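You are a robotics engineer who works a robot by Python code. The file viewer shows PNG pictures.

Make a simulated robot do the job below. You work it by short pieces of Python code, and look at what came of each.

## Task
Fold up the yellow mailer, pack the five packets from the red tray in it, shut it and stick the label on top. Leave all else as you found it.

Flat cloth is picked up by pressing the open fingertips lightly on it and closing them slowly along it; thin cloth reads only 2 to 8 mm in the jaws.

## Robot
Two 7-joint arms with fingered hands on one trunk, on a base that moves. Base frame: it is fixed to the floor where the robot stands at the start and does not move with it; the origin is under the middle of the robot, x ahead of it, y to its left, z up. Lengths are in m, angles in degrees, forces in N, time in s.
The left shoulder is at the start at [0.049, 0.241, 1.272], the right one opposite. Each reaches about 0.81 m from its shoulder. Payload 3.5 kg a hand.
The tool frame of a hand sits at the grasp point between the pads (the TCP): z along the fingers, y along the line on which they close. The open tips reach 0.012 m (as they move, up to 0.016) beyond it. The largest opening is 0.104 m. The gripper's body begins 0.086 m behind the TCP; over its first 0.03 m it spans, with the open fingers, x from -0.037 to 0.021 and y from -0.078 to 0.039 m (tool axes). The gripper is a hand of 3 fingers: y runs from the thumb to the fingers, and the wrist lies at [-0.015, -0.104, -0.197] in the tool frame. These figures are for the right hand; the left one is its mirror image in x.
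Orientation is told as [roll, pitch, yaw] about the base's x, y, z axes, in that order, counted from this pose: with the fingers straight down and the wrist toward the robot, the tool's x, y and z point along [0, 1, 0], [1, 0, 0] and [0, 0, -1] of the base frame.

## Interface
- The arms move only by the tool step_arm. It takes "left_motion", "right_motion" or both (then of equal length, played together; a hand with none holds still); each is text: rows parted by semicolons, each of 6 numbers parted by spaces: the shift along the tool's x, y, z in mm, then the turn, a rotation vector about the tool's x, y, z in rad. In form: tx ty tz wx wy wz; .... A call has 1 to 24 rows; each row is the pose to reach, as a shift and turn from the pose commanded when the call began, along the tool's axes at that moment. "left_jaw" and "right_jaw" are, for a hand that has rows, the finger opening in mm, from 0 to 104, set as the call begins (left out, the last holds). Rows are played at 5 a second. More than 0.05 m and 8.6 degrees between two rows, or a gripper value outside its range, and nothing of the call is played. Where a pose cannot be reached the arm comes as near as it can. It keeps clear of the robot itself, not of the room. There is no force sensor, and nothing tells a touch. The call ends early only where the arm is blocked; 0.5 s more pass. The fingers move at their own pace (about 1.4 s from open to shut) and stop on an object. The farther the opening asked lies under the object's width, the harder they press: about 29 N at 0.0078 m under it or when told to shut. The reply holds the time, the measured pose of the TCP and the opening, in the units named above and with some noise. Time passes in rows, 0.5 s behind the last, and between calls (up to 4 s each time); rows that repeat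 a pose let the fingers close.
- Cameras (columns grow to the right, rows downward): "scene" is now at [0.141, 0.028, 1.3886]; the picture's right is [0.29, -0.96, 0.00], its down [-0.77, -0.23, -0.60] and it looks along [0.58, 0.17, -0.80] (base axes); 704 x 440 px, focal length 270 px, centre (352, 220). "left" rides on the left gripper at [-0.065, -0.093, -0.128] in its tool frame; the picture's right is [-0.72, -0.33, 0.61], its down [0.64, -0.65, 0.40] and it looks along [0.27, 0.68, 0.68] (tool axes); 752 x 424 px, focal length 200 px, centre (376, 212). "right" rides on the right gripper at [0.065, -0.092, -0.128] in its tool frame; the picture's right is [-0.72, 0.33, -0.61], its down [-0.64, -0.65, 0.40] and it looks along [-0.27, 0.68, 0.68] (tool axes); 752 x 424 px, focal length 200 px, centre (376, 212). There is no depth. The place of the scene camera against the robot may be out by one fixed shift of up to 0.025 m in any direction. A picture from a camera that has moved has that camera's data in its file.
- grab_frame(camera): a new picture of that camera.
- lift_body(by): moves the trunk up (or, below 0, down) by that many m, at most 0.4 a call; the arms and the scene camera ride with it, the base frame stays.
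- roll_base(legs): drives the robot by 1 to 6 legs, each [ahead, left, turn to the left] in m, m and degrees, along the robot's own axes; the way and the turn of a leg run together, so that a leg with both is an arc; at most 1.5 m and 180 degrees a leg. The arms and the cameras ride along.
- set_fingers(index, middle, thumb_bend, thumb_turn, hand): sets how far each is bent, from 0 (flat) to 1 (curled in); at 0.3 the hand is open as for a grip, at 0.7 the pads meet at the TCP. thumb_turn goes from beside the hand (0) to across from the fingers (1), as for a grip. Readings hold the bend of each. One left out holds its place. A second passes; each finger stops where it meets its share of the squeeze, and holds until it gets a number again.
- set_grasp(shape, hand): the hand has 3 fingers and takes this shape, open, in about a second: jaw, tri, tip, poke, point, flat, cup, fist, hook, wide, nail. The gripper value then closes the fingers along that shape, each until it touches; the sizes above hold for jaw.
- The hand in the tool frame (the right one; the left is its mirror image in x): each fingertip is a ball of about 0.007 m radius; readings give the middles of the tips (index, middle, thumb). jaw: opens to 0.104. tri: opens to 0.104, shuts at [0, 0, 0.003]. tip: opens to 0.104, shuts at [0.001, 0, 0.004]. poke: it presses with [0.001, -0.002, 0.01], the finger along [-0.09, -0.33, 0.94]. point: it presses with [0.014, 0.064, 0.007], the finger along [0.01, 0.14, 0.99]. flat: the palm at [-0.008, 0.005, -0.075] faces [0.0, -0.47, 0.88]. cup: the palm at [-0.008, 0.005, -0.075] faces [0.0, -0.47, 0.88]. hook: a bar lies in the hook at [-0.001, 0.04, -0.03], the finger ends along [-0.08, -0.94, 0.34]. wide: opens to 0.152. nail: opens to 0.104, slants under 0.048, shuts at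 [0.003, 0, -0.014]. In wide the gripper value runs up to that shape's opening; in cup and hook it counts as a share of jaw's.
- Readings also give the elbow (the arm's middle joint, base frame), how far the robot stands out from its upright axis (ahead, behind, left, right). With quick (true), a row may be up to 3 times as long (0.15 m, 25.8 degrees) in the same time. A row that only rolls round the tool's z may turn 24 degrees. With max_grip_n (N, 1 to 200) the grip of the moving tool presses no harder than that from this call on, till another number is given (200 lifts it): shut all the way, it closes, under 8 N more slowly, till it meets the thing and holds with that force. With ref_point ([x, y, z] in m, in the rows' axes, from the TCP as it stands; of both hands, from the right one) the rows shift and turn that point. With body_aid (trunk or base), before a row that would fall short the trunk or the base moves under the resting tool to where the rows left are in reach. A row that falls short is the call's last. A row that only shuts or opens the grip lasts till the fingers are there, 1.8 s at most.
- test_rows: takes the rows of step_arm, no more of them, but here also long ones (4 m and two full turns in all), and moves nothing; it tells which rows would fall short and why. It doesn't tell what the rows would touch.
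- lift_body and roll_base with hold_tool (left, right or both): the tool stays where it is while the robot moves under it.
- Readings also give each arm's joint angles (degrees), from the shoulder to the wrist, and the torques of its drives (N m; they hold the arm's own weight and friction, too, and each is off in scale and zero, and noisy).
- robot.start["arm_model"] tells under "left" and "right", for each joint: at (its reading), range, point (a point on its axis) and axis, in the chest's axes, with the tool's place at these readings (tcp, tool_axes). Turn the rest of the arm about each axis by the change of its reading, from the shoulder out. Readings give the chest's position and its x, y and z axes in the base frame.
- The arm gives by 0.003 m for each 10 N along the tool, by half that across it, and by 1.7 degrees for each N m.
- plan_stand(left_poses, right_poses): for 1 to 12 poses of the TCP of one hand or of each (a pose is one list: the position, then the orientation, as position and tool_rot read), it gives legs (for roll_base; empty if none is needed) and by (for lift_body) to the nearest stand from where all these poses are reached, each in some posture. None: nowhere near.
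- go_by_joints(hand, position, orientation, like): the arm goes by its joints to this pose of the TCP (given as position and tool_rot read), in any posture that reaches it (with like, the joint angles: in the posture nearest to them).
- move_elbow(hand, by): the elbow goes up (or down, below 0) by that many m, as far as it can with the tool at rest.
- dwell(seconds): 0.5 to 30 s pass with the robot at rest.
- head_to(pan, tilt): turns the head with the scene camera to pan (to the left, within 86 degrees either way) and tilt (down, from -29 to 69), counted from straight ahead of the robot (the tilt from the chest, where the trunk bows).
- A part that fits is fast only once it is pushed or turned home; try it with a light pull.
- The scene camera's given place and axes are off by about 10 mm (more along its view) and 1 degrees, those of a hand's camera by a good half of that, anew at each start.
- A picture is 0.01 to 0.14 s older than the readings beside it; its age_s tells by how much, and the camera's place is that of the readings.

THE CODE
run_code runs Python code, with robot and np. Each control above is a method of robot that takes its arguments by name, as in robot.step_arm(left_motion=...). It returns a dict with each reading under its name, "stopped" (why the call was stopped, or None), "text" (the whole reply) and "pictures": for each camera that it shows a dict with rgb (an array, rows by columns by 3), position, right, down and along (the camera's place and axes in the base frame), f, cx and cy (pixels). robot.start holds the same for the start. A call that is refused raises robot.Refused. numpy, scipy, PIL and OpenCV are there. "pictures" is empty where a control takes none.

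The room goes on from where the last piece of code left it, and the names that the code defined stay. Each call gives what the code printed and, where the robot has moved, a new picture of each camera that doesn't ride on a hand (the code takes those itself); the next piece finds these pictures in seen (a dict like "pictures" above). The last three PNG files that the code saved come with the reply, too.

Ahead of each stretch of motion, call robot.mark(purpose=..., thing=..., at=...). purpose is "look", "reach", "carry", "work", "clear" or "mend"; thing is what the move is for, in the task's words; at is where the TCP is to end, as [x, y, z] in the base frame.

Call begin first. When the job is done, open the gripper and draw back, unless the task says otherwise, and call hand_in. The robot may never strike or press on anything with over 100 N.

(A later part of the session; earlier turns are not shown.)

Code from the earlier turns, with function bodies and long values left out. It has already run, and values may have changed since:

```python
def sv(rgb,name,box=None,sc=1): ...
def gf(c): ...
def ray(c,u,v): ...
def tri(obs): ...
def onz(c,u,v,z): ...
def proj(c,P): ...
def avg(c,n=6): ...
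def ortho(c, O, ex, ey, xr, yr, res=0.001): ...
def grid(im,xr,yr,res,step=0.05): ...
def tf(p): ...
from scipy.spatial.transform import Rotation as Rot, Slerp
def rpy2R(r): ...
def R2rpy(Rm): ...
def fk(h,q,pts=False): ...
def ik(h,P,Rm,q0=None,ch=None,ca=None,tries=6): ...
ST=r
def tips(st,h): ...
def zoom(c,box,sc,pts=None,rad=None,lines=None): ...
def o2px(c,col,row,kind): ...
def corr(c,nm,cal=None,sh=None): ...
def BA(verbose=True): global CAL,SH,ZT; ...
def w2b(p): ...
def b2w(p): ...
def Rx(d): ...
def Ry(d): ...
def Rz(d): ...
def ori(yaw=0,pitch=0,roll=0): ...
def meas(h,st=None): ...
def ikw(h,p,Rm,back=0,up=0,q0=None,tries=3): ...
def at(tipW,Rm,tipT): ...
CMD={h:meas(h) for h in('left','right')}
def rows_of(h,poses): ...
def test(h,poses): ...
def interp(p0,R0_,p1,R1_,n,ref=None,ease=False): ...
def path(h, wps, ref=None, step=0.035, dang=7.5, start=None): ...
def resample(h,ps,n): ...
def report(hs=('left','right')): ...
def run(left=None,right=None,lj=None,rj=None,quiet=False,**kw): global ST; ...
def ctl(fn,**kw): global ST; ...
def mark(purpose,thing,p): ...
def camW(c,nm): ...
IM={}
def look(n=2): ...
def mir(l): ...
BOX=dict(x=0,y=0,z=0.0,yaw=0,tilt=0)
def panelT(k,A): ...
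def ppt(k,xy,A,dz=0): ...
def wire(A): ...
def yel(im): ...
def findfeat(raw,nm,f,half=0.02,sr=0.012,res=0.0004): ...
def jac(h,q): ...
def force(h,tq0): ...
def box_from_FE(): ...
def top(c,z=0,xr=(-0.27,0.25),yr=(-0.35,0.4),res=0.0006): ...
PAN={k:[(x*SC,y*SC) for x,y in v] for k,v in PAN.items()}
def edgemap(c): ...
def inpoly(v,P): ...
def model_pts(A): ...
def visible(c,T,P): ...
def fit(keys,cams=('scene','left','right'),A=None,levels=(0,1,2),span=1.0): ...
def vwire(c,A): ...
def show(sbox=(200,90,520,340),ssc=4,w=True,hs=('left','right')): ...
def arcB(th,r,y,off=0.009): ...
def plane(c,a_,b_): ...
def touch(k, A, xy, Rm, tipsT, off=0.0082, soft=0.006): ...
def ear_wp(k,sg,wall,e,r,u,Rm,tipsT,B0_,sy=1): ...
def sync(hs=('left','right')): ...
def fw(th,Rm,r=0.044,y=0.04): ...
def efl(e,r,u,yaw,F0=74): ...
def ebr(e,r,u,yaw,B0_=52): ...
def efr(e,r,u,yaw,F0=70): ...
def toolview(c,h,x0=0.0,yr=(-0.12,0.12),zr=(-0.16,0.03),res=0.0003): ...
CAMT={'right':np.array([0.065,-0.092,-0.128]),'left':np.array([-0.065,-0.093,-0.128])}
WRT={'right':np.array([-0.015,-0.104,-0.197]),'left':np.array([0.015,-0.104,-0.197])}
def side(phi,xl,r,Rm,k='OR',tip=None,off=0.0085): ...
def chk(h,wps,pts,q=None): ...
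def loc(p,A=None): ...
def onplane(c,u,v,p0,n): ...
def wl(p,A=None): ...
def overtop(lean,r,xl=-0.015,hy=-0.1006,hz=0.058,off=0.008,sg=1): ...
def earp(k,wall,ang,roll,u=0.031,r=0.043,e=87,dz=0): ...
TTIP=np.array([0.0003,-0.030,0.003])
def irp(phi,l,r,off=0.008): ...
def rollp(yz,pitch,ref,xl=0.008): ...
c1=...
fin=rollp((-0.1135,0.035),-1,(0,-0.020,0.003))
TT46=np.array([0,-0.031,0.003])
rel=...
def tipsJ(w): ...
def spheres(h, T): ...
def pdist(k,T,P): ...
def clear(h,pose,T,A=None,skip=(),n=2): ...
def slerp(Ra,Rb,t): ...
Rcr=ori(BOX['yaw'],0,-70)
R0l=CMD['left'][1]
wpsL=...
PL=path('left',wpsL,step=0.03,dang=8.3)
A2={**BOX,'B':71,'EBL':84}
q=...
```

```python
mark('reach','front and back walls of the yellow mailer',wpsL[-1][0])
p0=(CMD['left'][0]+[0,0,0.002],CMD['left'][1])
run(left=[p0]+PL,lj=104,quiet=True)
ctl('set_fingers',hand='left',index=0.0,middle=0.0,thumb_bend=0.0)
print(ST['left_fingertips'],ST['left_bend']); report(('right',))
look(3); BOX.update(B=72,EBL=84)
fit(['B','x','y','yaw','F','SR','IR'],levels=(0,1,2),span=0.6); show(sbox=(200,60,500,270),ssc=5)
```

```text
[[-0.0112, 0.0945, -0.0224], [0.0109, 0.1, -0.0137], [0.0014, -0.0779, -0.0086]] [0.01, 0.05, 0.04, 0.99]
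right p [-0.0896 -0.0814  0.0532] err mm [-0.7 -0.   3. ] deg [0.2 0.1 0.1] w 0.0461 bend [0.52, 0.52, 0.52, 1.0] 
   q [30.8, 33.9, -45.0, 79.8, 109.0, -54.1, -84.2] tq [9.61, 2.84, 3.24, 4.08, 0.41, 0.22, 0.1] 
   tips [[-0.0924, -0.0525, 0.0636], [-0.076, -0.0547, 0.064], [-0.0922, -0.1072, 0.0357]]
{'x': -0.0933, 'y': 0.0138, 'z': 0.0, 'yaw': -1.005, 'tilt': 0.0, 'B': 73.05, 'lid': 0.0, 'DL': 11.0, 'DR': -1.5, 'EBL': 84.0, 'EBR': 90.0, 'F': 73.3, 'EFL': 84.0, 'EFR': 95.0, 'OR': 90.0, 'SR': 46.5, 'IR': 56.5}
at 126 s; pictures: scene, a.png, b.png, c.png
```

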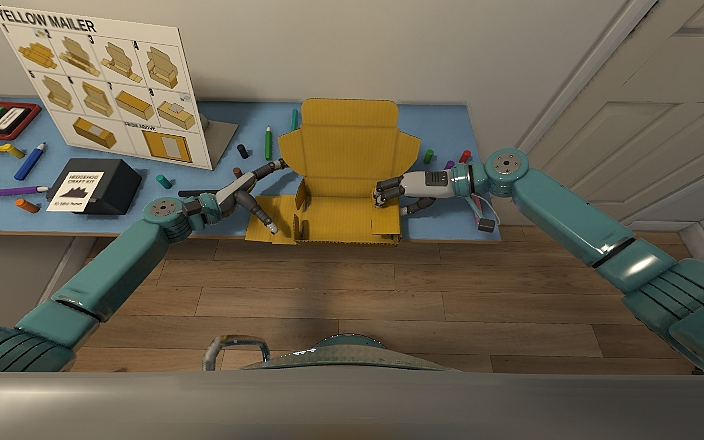

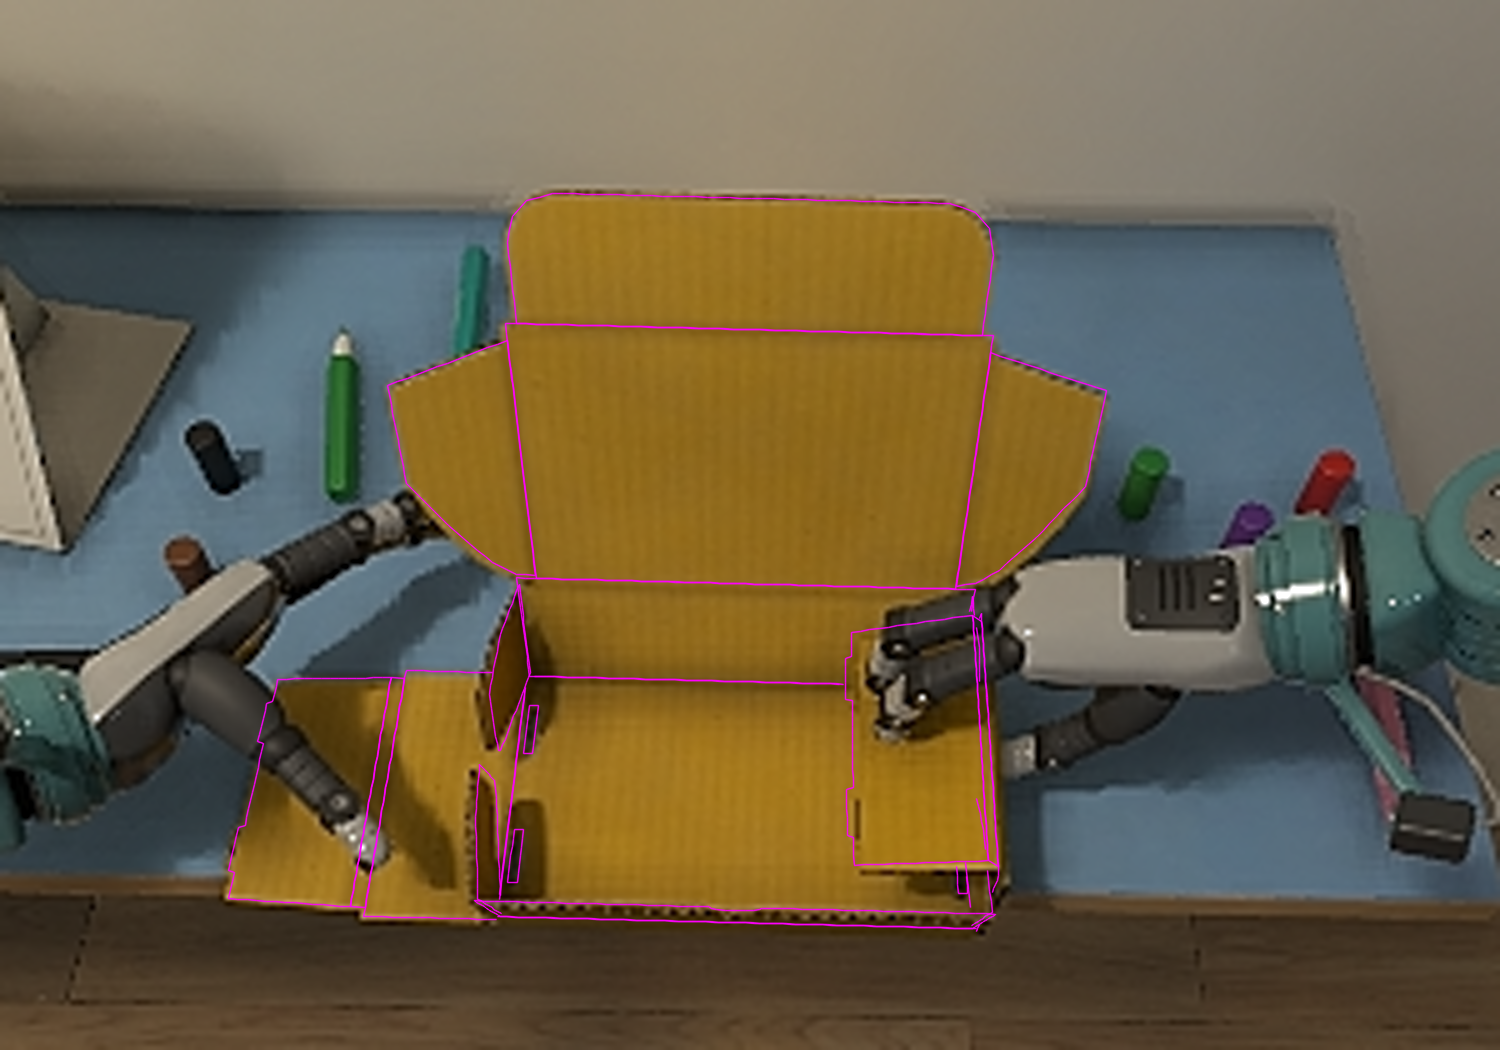

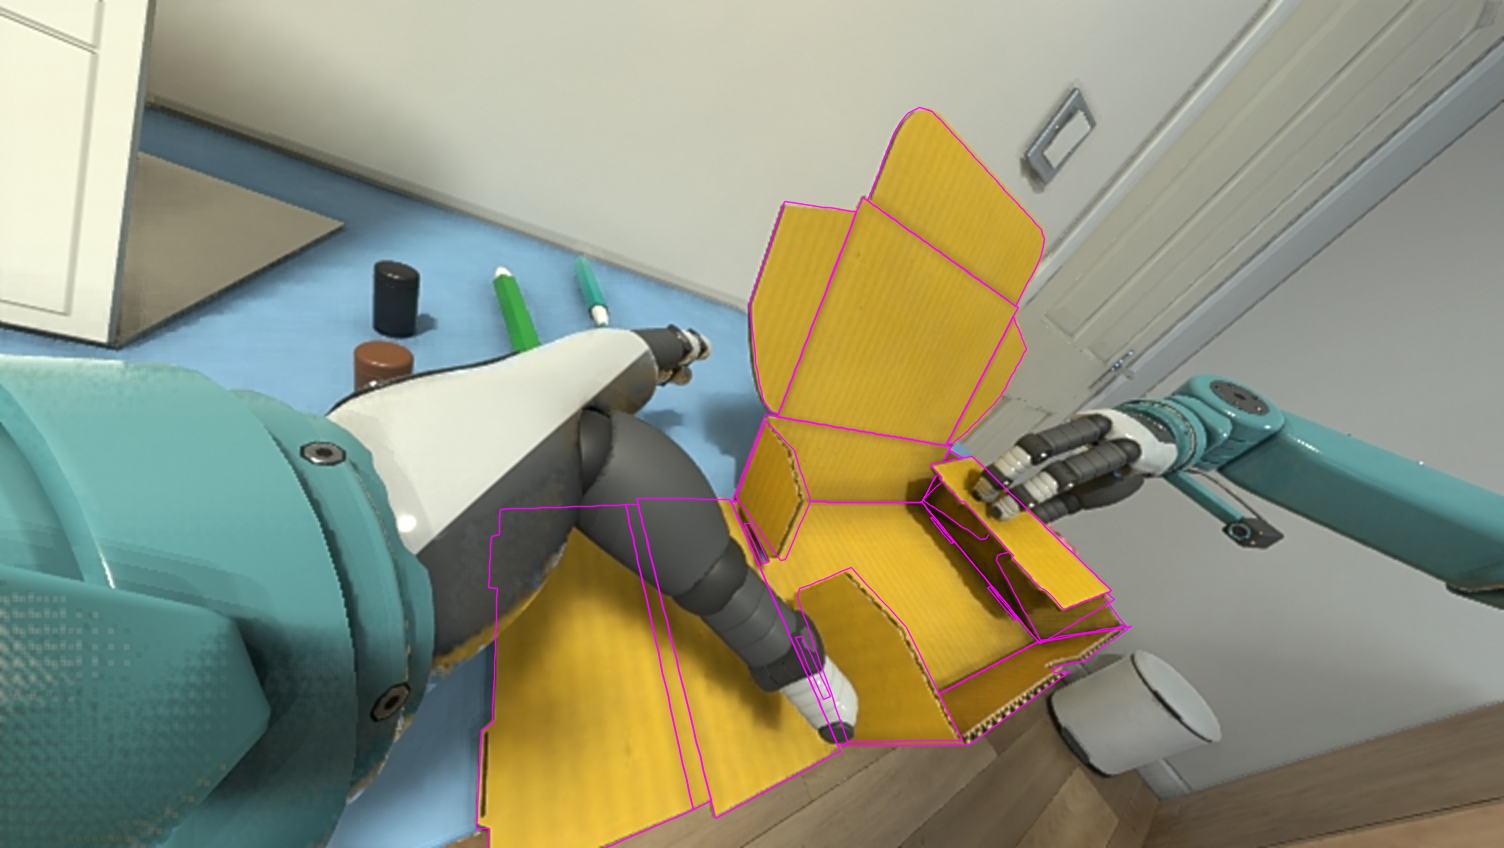

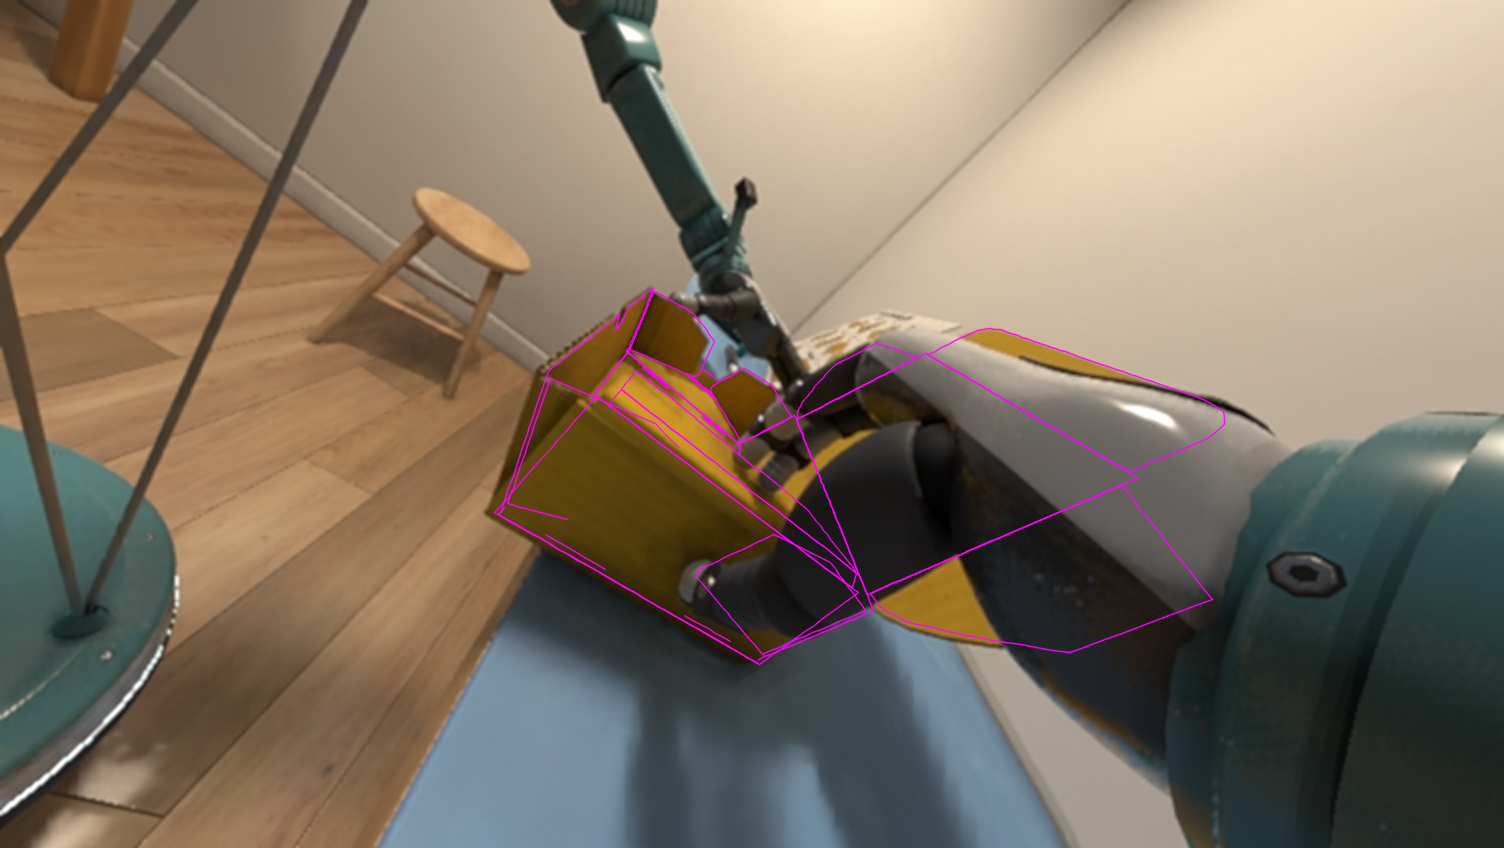

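```python
fit(['x','y','yaw','B','F','OR'],levels=(1,2),cams=('left','scene'))
Tt=np.array([0.0014,-0.078,-0.0086]);Tm=np.array([0.011,0.1064,-0.019])
def cradle(s_,mid,dyaw=0):
    u=Tm-Tt+np.array([0,0,0.003]);u/=np.linalg.norm(u);z=np.array([0,0,1.])-u[2]*u;z/=np.linalg.norm(z)
    A_=np.c_[np.cross(u,z),u,z];s=np.radians(s_);uz=np.array([0,-np.cos(s),-np.sin(s)]);ux=np.array([1.,0,0])
    Rm=Rz(BOX['yaw']+dyaw)@np.c_[np.cross(ux,uz),ux,uz]@A_.T
    return (at(wl(mid),Rm,(Tt+Tm)/2),Rm)
ent0=cradle(18,(0.0034,0.118,0.036));ent=cradle(18,(0.0034,0.0995,0.031))
print(loc(ent[0]+ent[1]@Tt).round(4),loc(ent[0]+ent[1]@Tm).round(4),ikw('left',*ent)[0])
mark('reach','front and back walls of the yellow mailer',ent[0])
ctl('set_fingers',hand='left',index=0.92)
print(ST['left_fingertips'],ST['left_bend'])
FT46=np.array([0,0.0305,0.0044]);FT60=np.array([0,0.0375,0.0044]);TT60=np.array([0,-0.038,0.003])
ft=CMD['right'][0]+CMD['right'][1]@FT46
Rn=ori(84.4,-45);rb=(at(ft+[0,0.001,0.001],Rn,FT60),Rn)
print('R thumb',loc(rb[0]+Rn@TT60).round(4),'tips',loc(rb[0]+Rn@FT60).round(4))
PL=path('left',[ent0+(0.015,),ent+(0.008,)]);PR=path('right',[rb]);PR+=[rb]*(len(PL)-len(PR))
for w in PL[-3:]: print(clear('left',w,np.array([[0.006,0.0,-0.04],[-0.011,0.1064,-0.019],[0,-0.078,-0.0086]]),n=4))
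```

```text
{'x': -0.0933, 'y': 0.0138, 'z': 0.0, 'yaw': -1.005, 'tilt': 0.0, 'B': 73.05, 'lid': 0.0, 'DL': 11.0, 'DR': -1.5, 'EBL': 84.0, 'EBR': 90.0, 'F': 75.55, 'EFL': 84.0, 'EFR': 95.0, 'OR': 85.5, 'SR': 46.5, 'IR': 56.5}
[-0.0891  0.0981  0.0305] [0.0959 0.1009 0.0315] 9.483897027210232e-05
[[-0.0111, 0.0365, 0.0057], [0.0111, 0.1054, -0.02], [0.0007, -0.0782, -0.0064]] [0.45, 0.0, 0.02, 0.99]
R thumb [ 0.0041 -0.1194  0.0092] tips [ 0.0084 -0.0652  0.0616]
[(8.9, 'thumb', 'F'), (10.1, 'thumb', 'EFL'), (14.5, 'mid', 'B'), (15.8, 'mid', 'EBL')]
[(8.3, 'thumb', 'F'), (9.6, 'thumb', 'EFL'), (11.5, 'mid', 'B'), (12.8, 'mid', 'EBL')]
[(3.9, 'idx', 'EFL'), (5.1, 'thumb', 'F'), (8.4, 'mid', 'B'), (9.7, 'mid', 'EBL')]
at 127 s; pictures: scene
```

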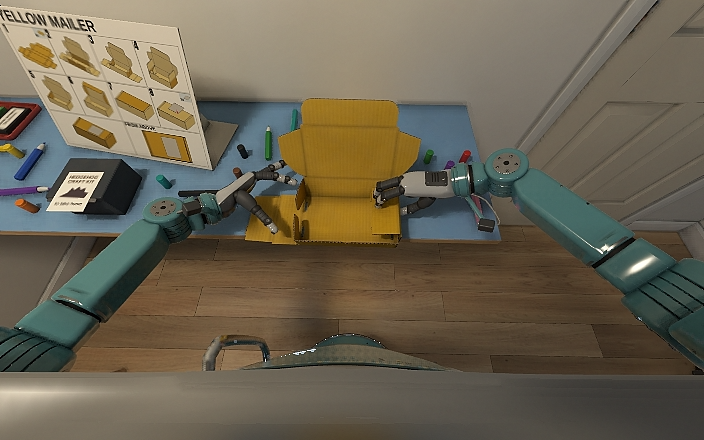

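```python
Rn=ori(84.4,-43.5);rb=(at(ft+[0,0.0045,0.0],Rn,FT60),Rn)
PR=path('right',[rb],dang=4);PL=path('left',[ent0+(0.012,),ent+(0.007,)])
PL=[CMD['left']]*3+PL;PR=PR+[rb]*(len(PL)-len(PR))
run(left=PL,right=PR,rj=60)
print(ST['left_fingertips']);print('L',[loc(p).round(4) for p in b2w(tips(ST,'left'))],'R',[loc(p).round(4) for p in b2w(tips(ST,'right'))])
look(3); fit(['x','y','yaw','B','F','OR','SR','IR'],levels=(1,2)); show(sbox=(210,110,470,270),ssc=6)
```

```text
t 129.9
left p [-0.101   0.0996  0.0322] err mm [2.5 0.3 0.1] deg [0.4 0.2 0. ] w 0.0517 bend [0.88, 0.0, 0.0, 1.0] 
   q [6.1, 23.7, -23.2, 78.1, 115.8, -38.0, -26.3] tq [4.29, 2.19, 2.89, 5.61, 0.52, -0.04, -0.04] 
   tips [[-0.1165, 0.1327, 0.0466], [0.0059, 0.1145, 0.0315], [-0.1763, 0.1175, 0.0224]]
right p [-0.0882 -0.0793  0.0389] err mm [ 0.8 -1.2  0.9] deg [-0.2  0.2  0.1] w 0.0596 bend [0.47, 0.47, 0.47, 1.0] 
   q [26.8, 26.0, -35.8, 62.9, 122.9, -65.8, -105.9] tq [9.11, 1.66, 1.69, 4.8, 0.54, -0.2, 0.17] 
   tips [[-0.0914, -0.0488, 0.0617], [-0.0751, -0.0504, 0.0611], [-0.0906, -0.1047, 0.0109]]
[[-0.0041, -0.0174, -0.035], [0.0111, 0.1054, -0.02], [0.0108, -0.0767, -0.0096]]
L [array([-0.0253,  0.1185,  0.0466]), array([0.0974, 0.1024, 0.0315]), array([-0.0848,  0.1023,  0.0224])] R [array([ 0.003 , -0.0625,  0.0617]), array([ 0.0194, -0.0639,  0.0611]), array([ 0.0048, -0.1185,  0.0109])]
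{'x': -0.0948, 'y': 0.0113, 'z': 0.0, 'yaw': -1.53, 'tilt': 0.0, 'B': 72.3, 'lid': 0.0, 'DL': 11.0, 'DR': -1.5, 'EBL': 84.0, 'EBR': 90.0, 'F': 75.55, 'EFL': 84.0, 'EFR': 95.0, 'OR': 86.25, 'SR': 48.0, 'IR': 57.25}
at 130 s; pictures: scene, a.png, b.png, c.png
```

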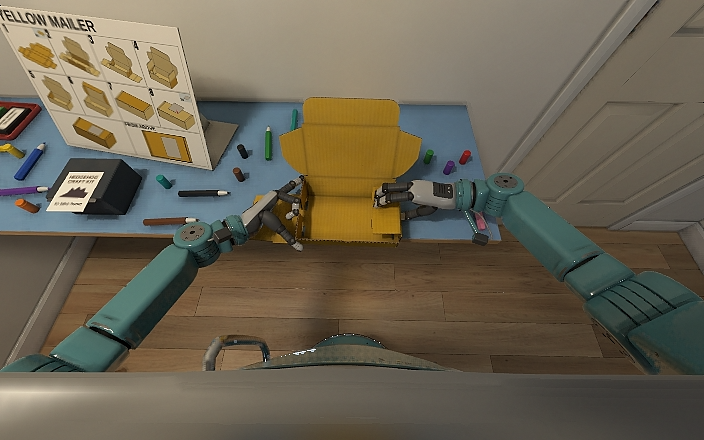

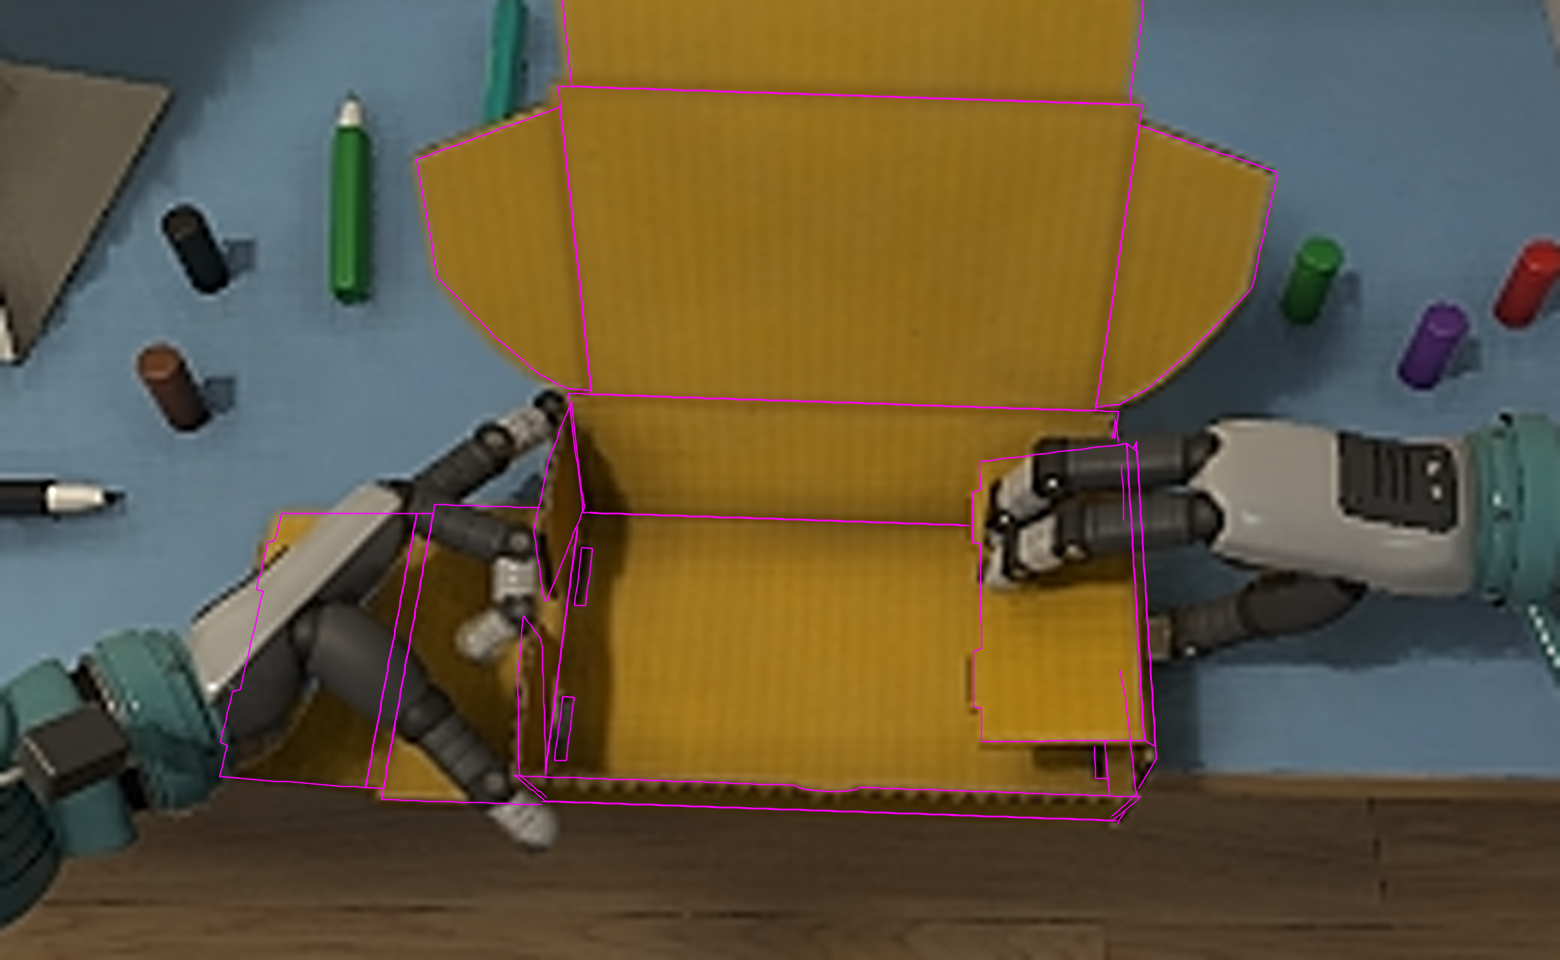

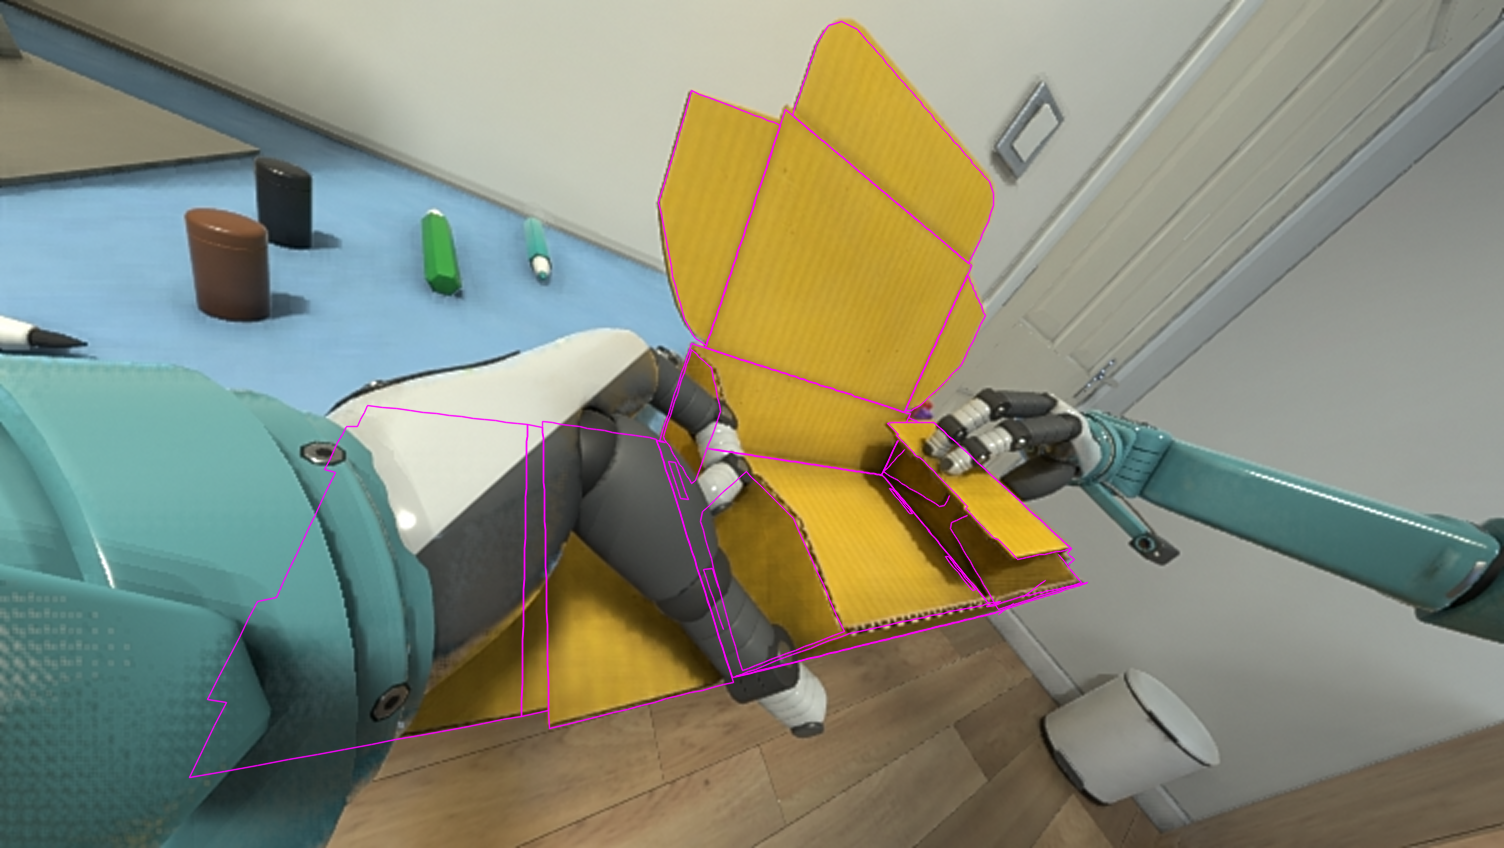

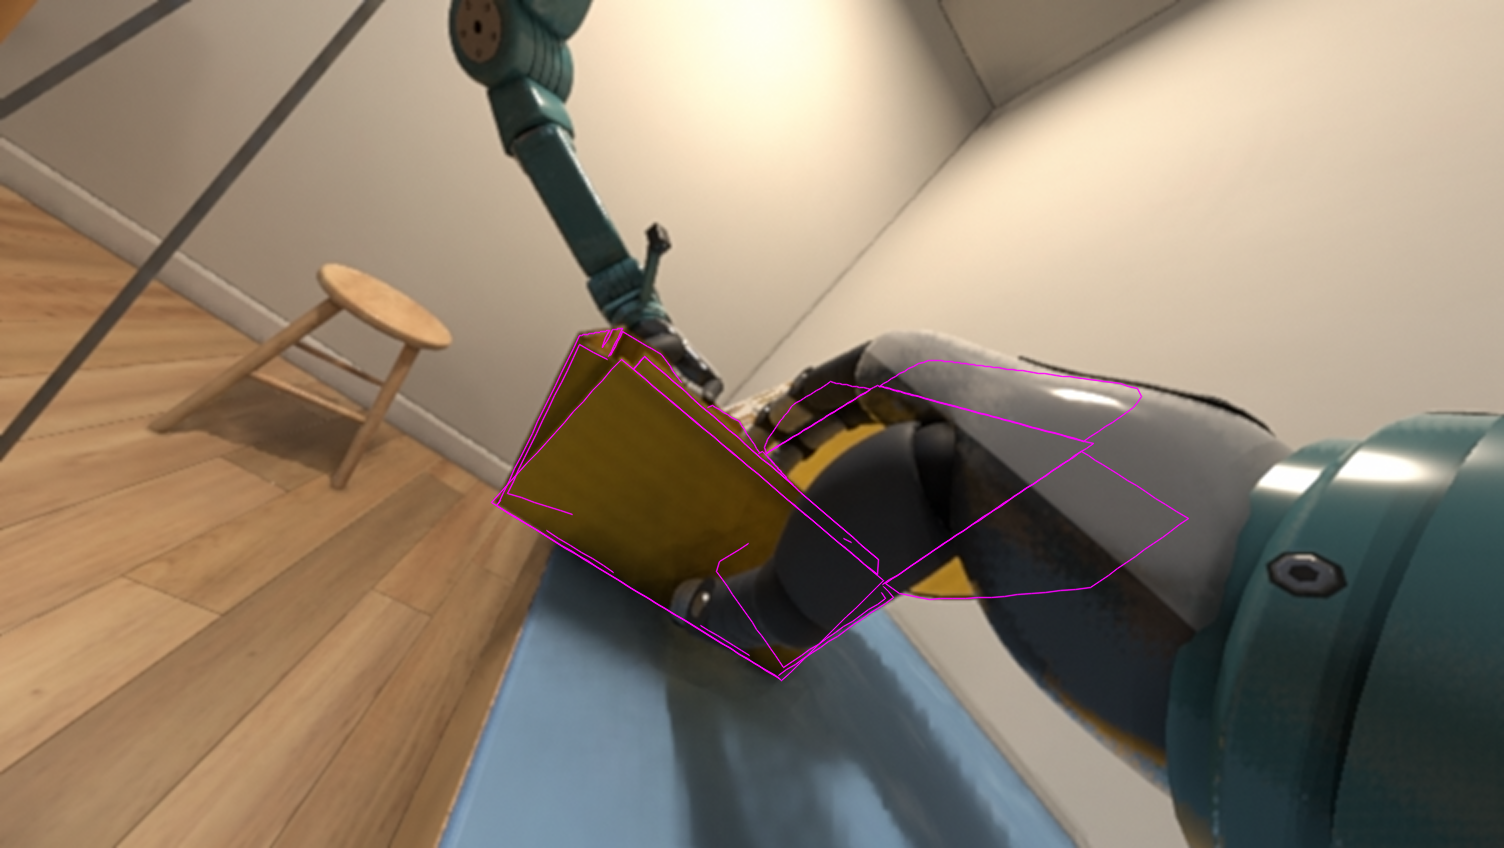

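```python
mark('work','front and back walls of the yellow mailer',CMD['left'][0])
ctl('set_fingers',hand='left',middle=0.18,thumb_bend=0.28)
print(ST['left_fingertips'],ST['left_bend']); report()
look(3); BOX.update(B=84,F=86); fit(['B','F','x','y','yaw','OR','SR','IR'],levels=(0,1,2),span=0.7); show(sbox=(210,110,470,270),ssc=6)
print('L',[loc(p).round(4) for p in b2w(tips(ST,'left'))],'R',[loc(p).round(4) for p in b2w(tips(ST,'right'))])
```

```text
[[-0.0044, -0.015, -0.0431], [0.0106, 0.0727, 0.0029], [0.0008, -0.0745, -0.0048]] [0.92, 0.22, 0.0, 1.0]
left p [-0.1007  0.0995  0.0342] err mm [2.8 0.2 2.1] deg [ 0.3 -0.3  0.6] w 0.0551 bend [0.92, 0.22, 0.0, 1.0] 
   q [5.7, 23.5, -22.9, 78.4, 115.9, -37.4, -26.6] tq [3.96, 1.21, 0.39, 5.67, 0.43, -0.65, 0.06] 
   tips [[-0.1139, 0.1399, 0.0513], [-0.0277, 0.0956, 0.0263], [-0.1747, 0.1088, 0.0318]]
right p [-0.0889 -0.0801  0.0373] err mm [ 0.  -2.  -0.7] deg [-0.4  0.3  0.1] w 0.0569 bend [0.49, 0.49, 0.48, 0.99] 
   q [26.7, 26.1, -35.9, 63.1, 122.8, -65.8, -105.7] tq [9.7, 0.39, 2.2, 5.18, 0.97, -0.01, 0.08] 
   tips [[-0.0924, -0.0513, 0.0584], [-0.0752, -0.0542, 0.0589], [-0.0914, -0.1056, 0.0094]]
{'x': -0.0976, 'y': 0.0094, 'z': 0.0, 'yaw': 0.115, 'tilt': 0.0, 'B': 91.05, 'lid': 0.0, 'DL': 11.0, 'DR': -1.5, 'EBL': 84.0, 'EBR': 90.0, 'F': 87.2, 'EFL': 84.0, 'EFR': 95.0, 'OR': 91.95, 'SR': 51.0, 'IR': 49.45}
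L [array([-0.0161,  0.1305,  0.0513]), array([0.0701, 0.0861, 0.0263]), array([-0.0769,  0.0996,  0.0318])] R [array([ 0.0051, -0.0607,  0.0584]), array([ 0.0223, -0.0636,  0.0589]), array([ 0.006 , -0.1151,  0.0094])]
at 132 s; pictures: scene, a.png, b.png, c.png
```

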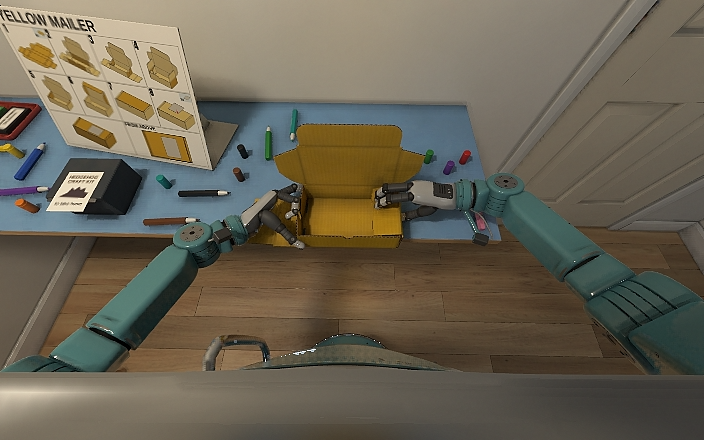

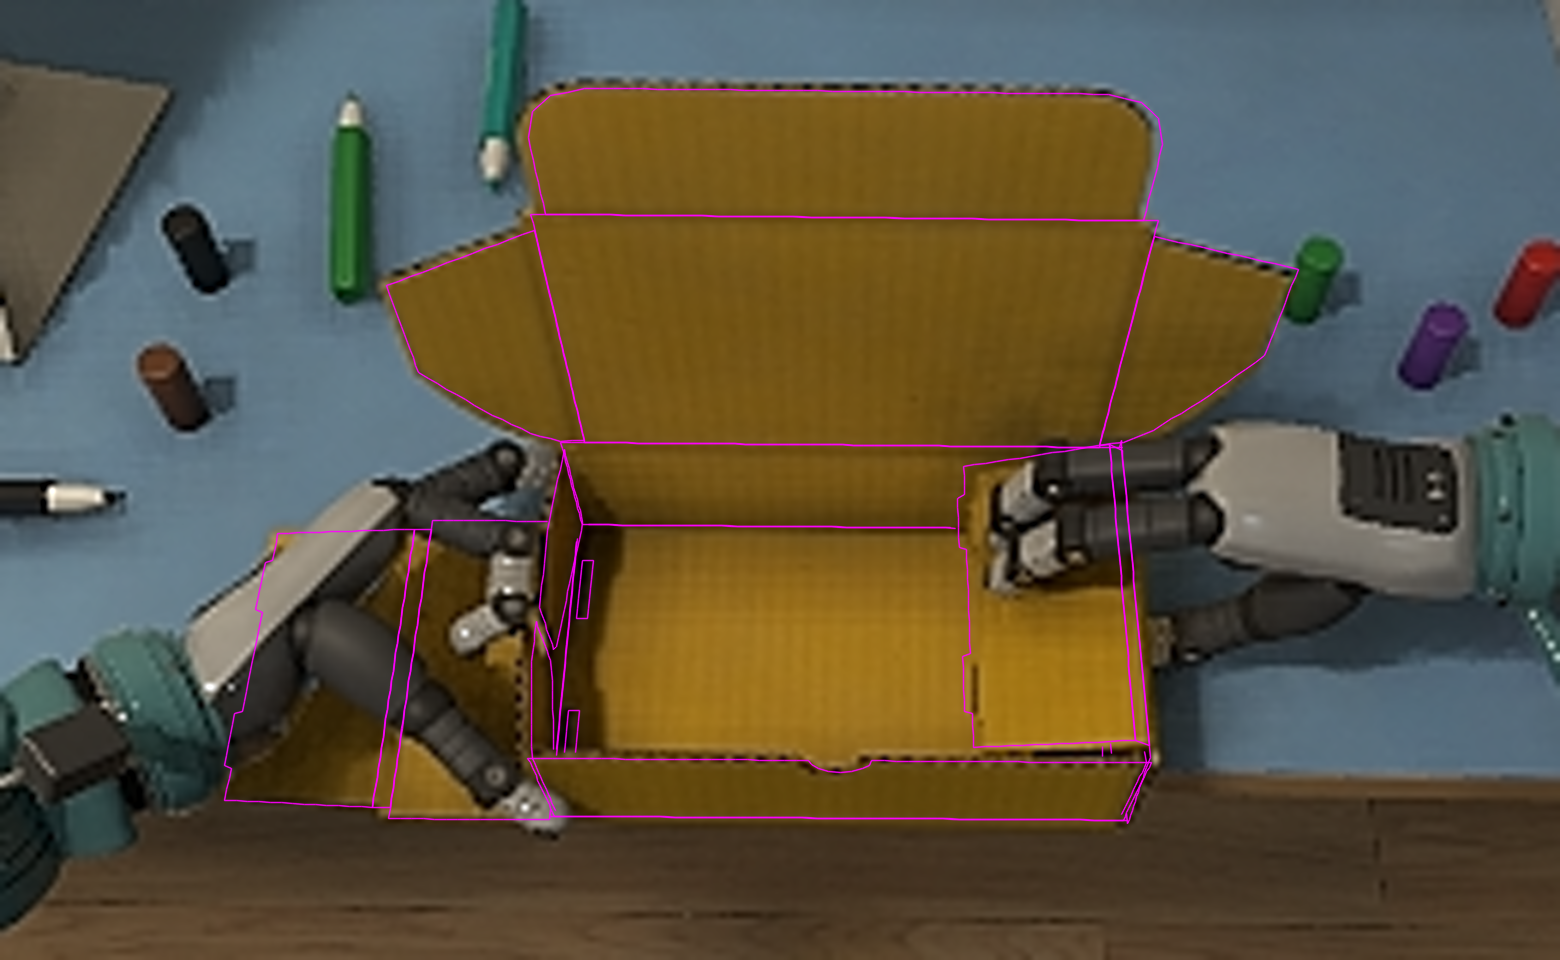

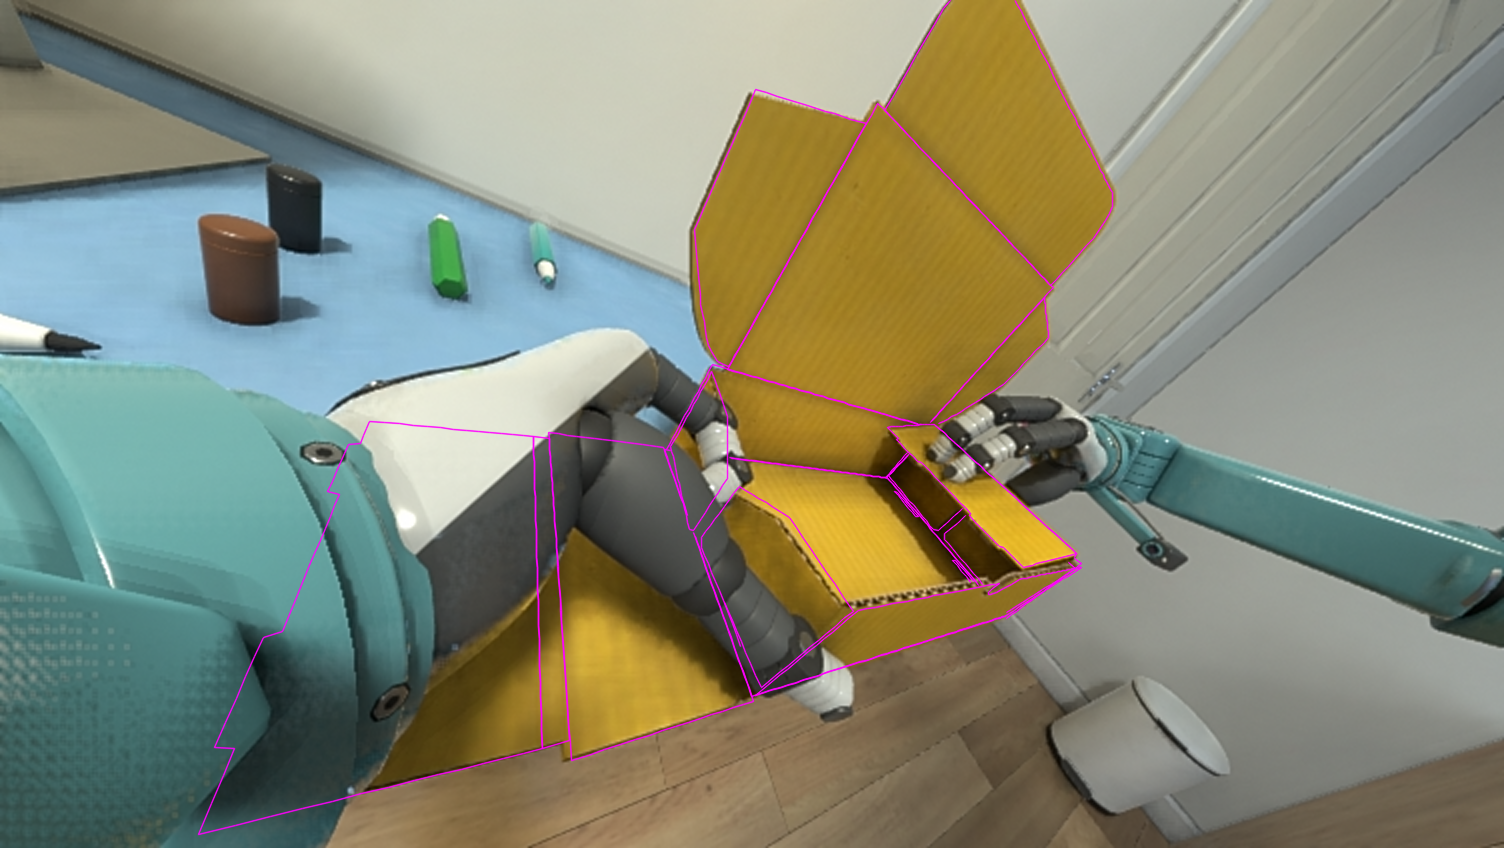

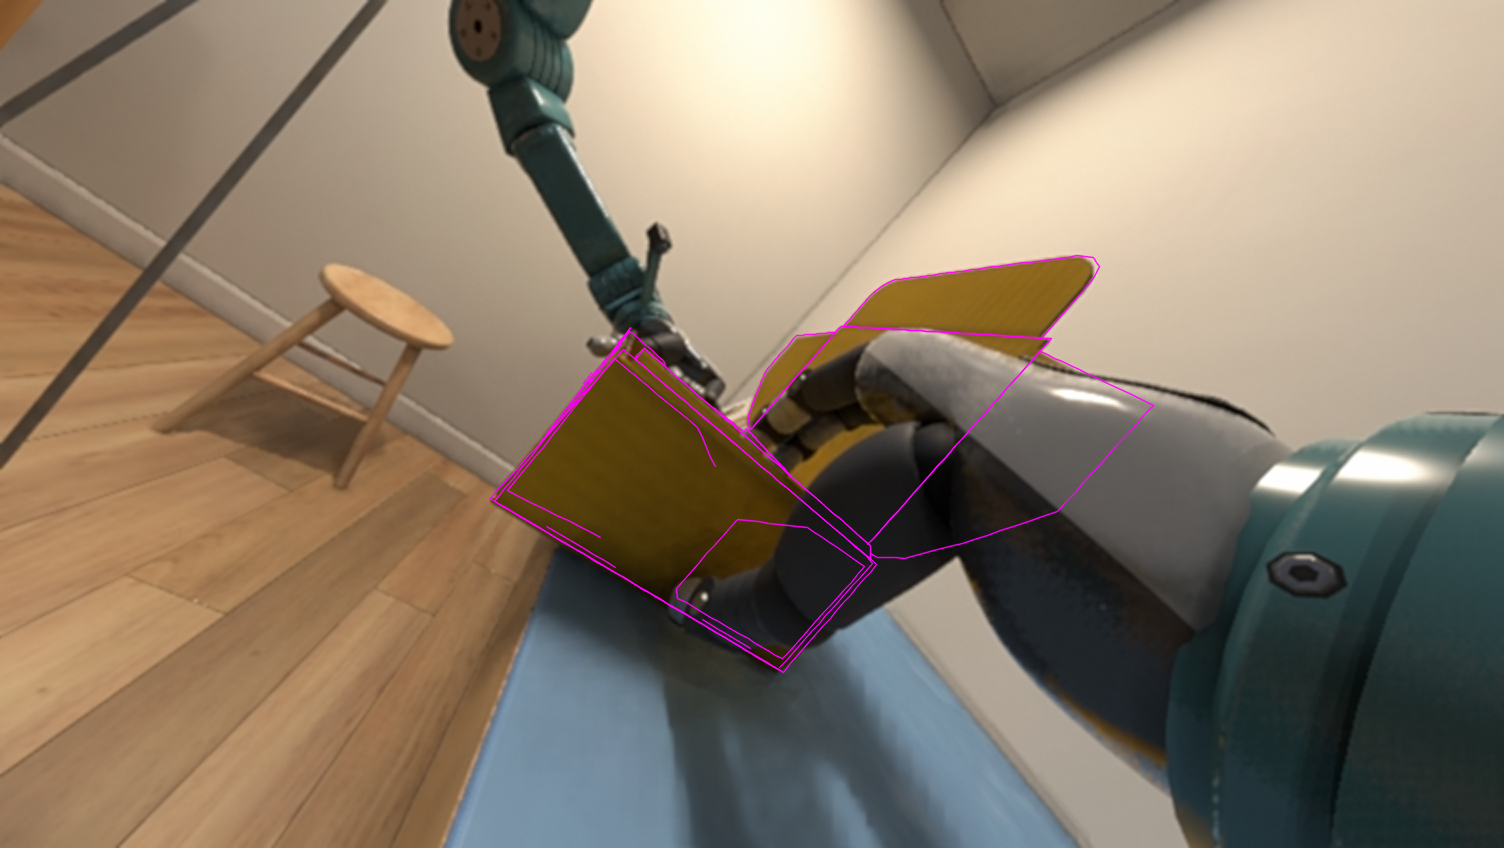

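```python
y0=loc(CMD['right'][0]+CMD['right'][1]@TT60)[1];print('cmd thumb y',y0)
def rp2(y,z,pitch,w,yaw,xl=0.006):
    Rm=ori(yaw,pitch);return (at(wl((xl,y,z)),Rm,(0,-(w/2000+0.008),0.003)),Rm)
yt=-0.1125
c2=[rp2(yt,0.014,-37,48,85.5),rp2(yt,0.019,-30,36,87),rp2(yt,0.024,-22,32,88.5),rp2(yt,0.028,-14,32,90)]
mark('work','right inner wall of the yellow mailer',c2[-1][0])
run(right=c2,rj=32)
look(3); BOX.update(OR=91,SR=70,IR=70); fit(['SR','IR','x','y','yaw','B','F','OR'],levels=(1,2)); show(sbox=(210,110,470,270),ssc=6)
print(ST['left_fingertips'],ST['left_bend'])
print('L',[loc(p).round(4) for p in b2w(tips(ST,'left'))],'R',[loc(p).round(4) for p in b2w(tips(ST,'right'))])
```

```text
cmd thumb y -0.11288800711093405
t 134.2
right p [-0.0899 -0.0815  0.038 ] err mm [ 1.5 -1.   1.3] deg [ 0.  -0.   0.1] w 0.0344 bend [0.59, 0.59, 0.55, 1.0] 
   q [39.6, 33.6, -55.1, 81.7, 95.4, -56.3, -71.2] tq [11.75, 0.28, 3.71, 5.63, 1.01, 0.5, 0.17] 
   tips [[-0.0964, -0.0602, 0.0396], [-0.0781, -0.0593, 0.0401], [-0.0898, -0.1048, 0.0297]]
{'x': -0.1011, 'y': 0.0119, 'z': 0.0, 'yaw': -0.935, 'tilt': 0.0, 'B': 90.3, 'lid': 0.0, 'DL': 11.0, 'DR': -1.5, 'EBL': 84.0, 'EBR': 90.0, 'F': 93.2, 'EFL': 84.0, 'EFR': 95.0, 'OR': 88.75, 'SR': 67.0, 'IR': 67.75}
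[[-0.0044, -0.015, -0.0431], [0.0108, 0.0711, 0.0032], [0.0008, -0.0745, -0.0048]] [0.92, 0.23, 0.0, 0.99]
L [array([-0.0162,  0.1279,  0.0502]), array([0.0686, 0.084 , 0.0246]), array([-0.0769,  0.0965,  0.031 ])] R [array([ 0.0058, -0.072 ,  0.0396]), array([ 0.0241, -0.0708,  0.0401]), array([ 0.0132, -0.1165,  0.0297])]
at 135 s; pictures: scene, a.png, b.png, c.png
```

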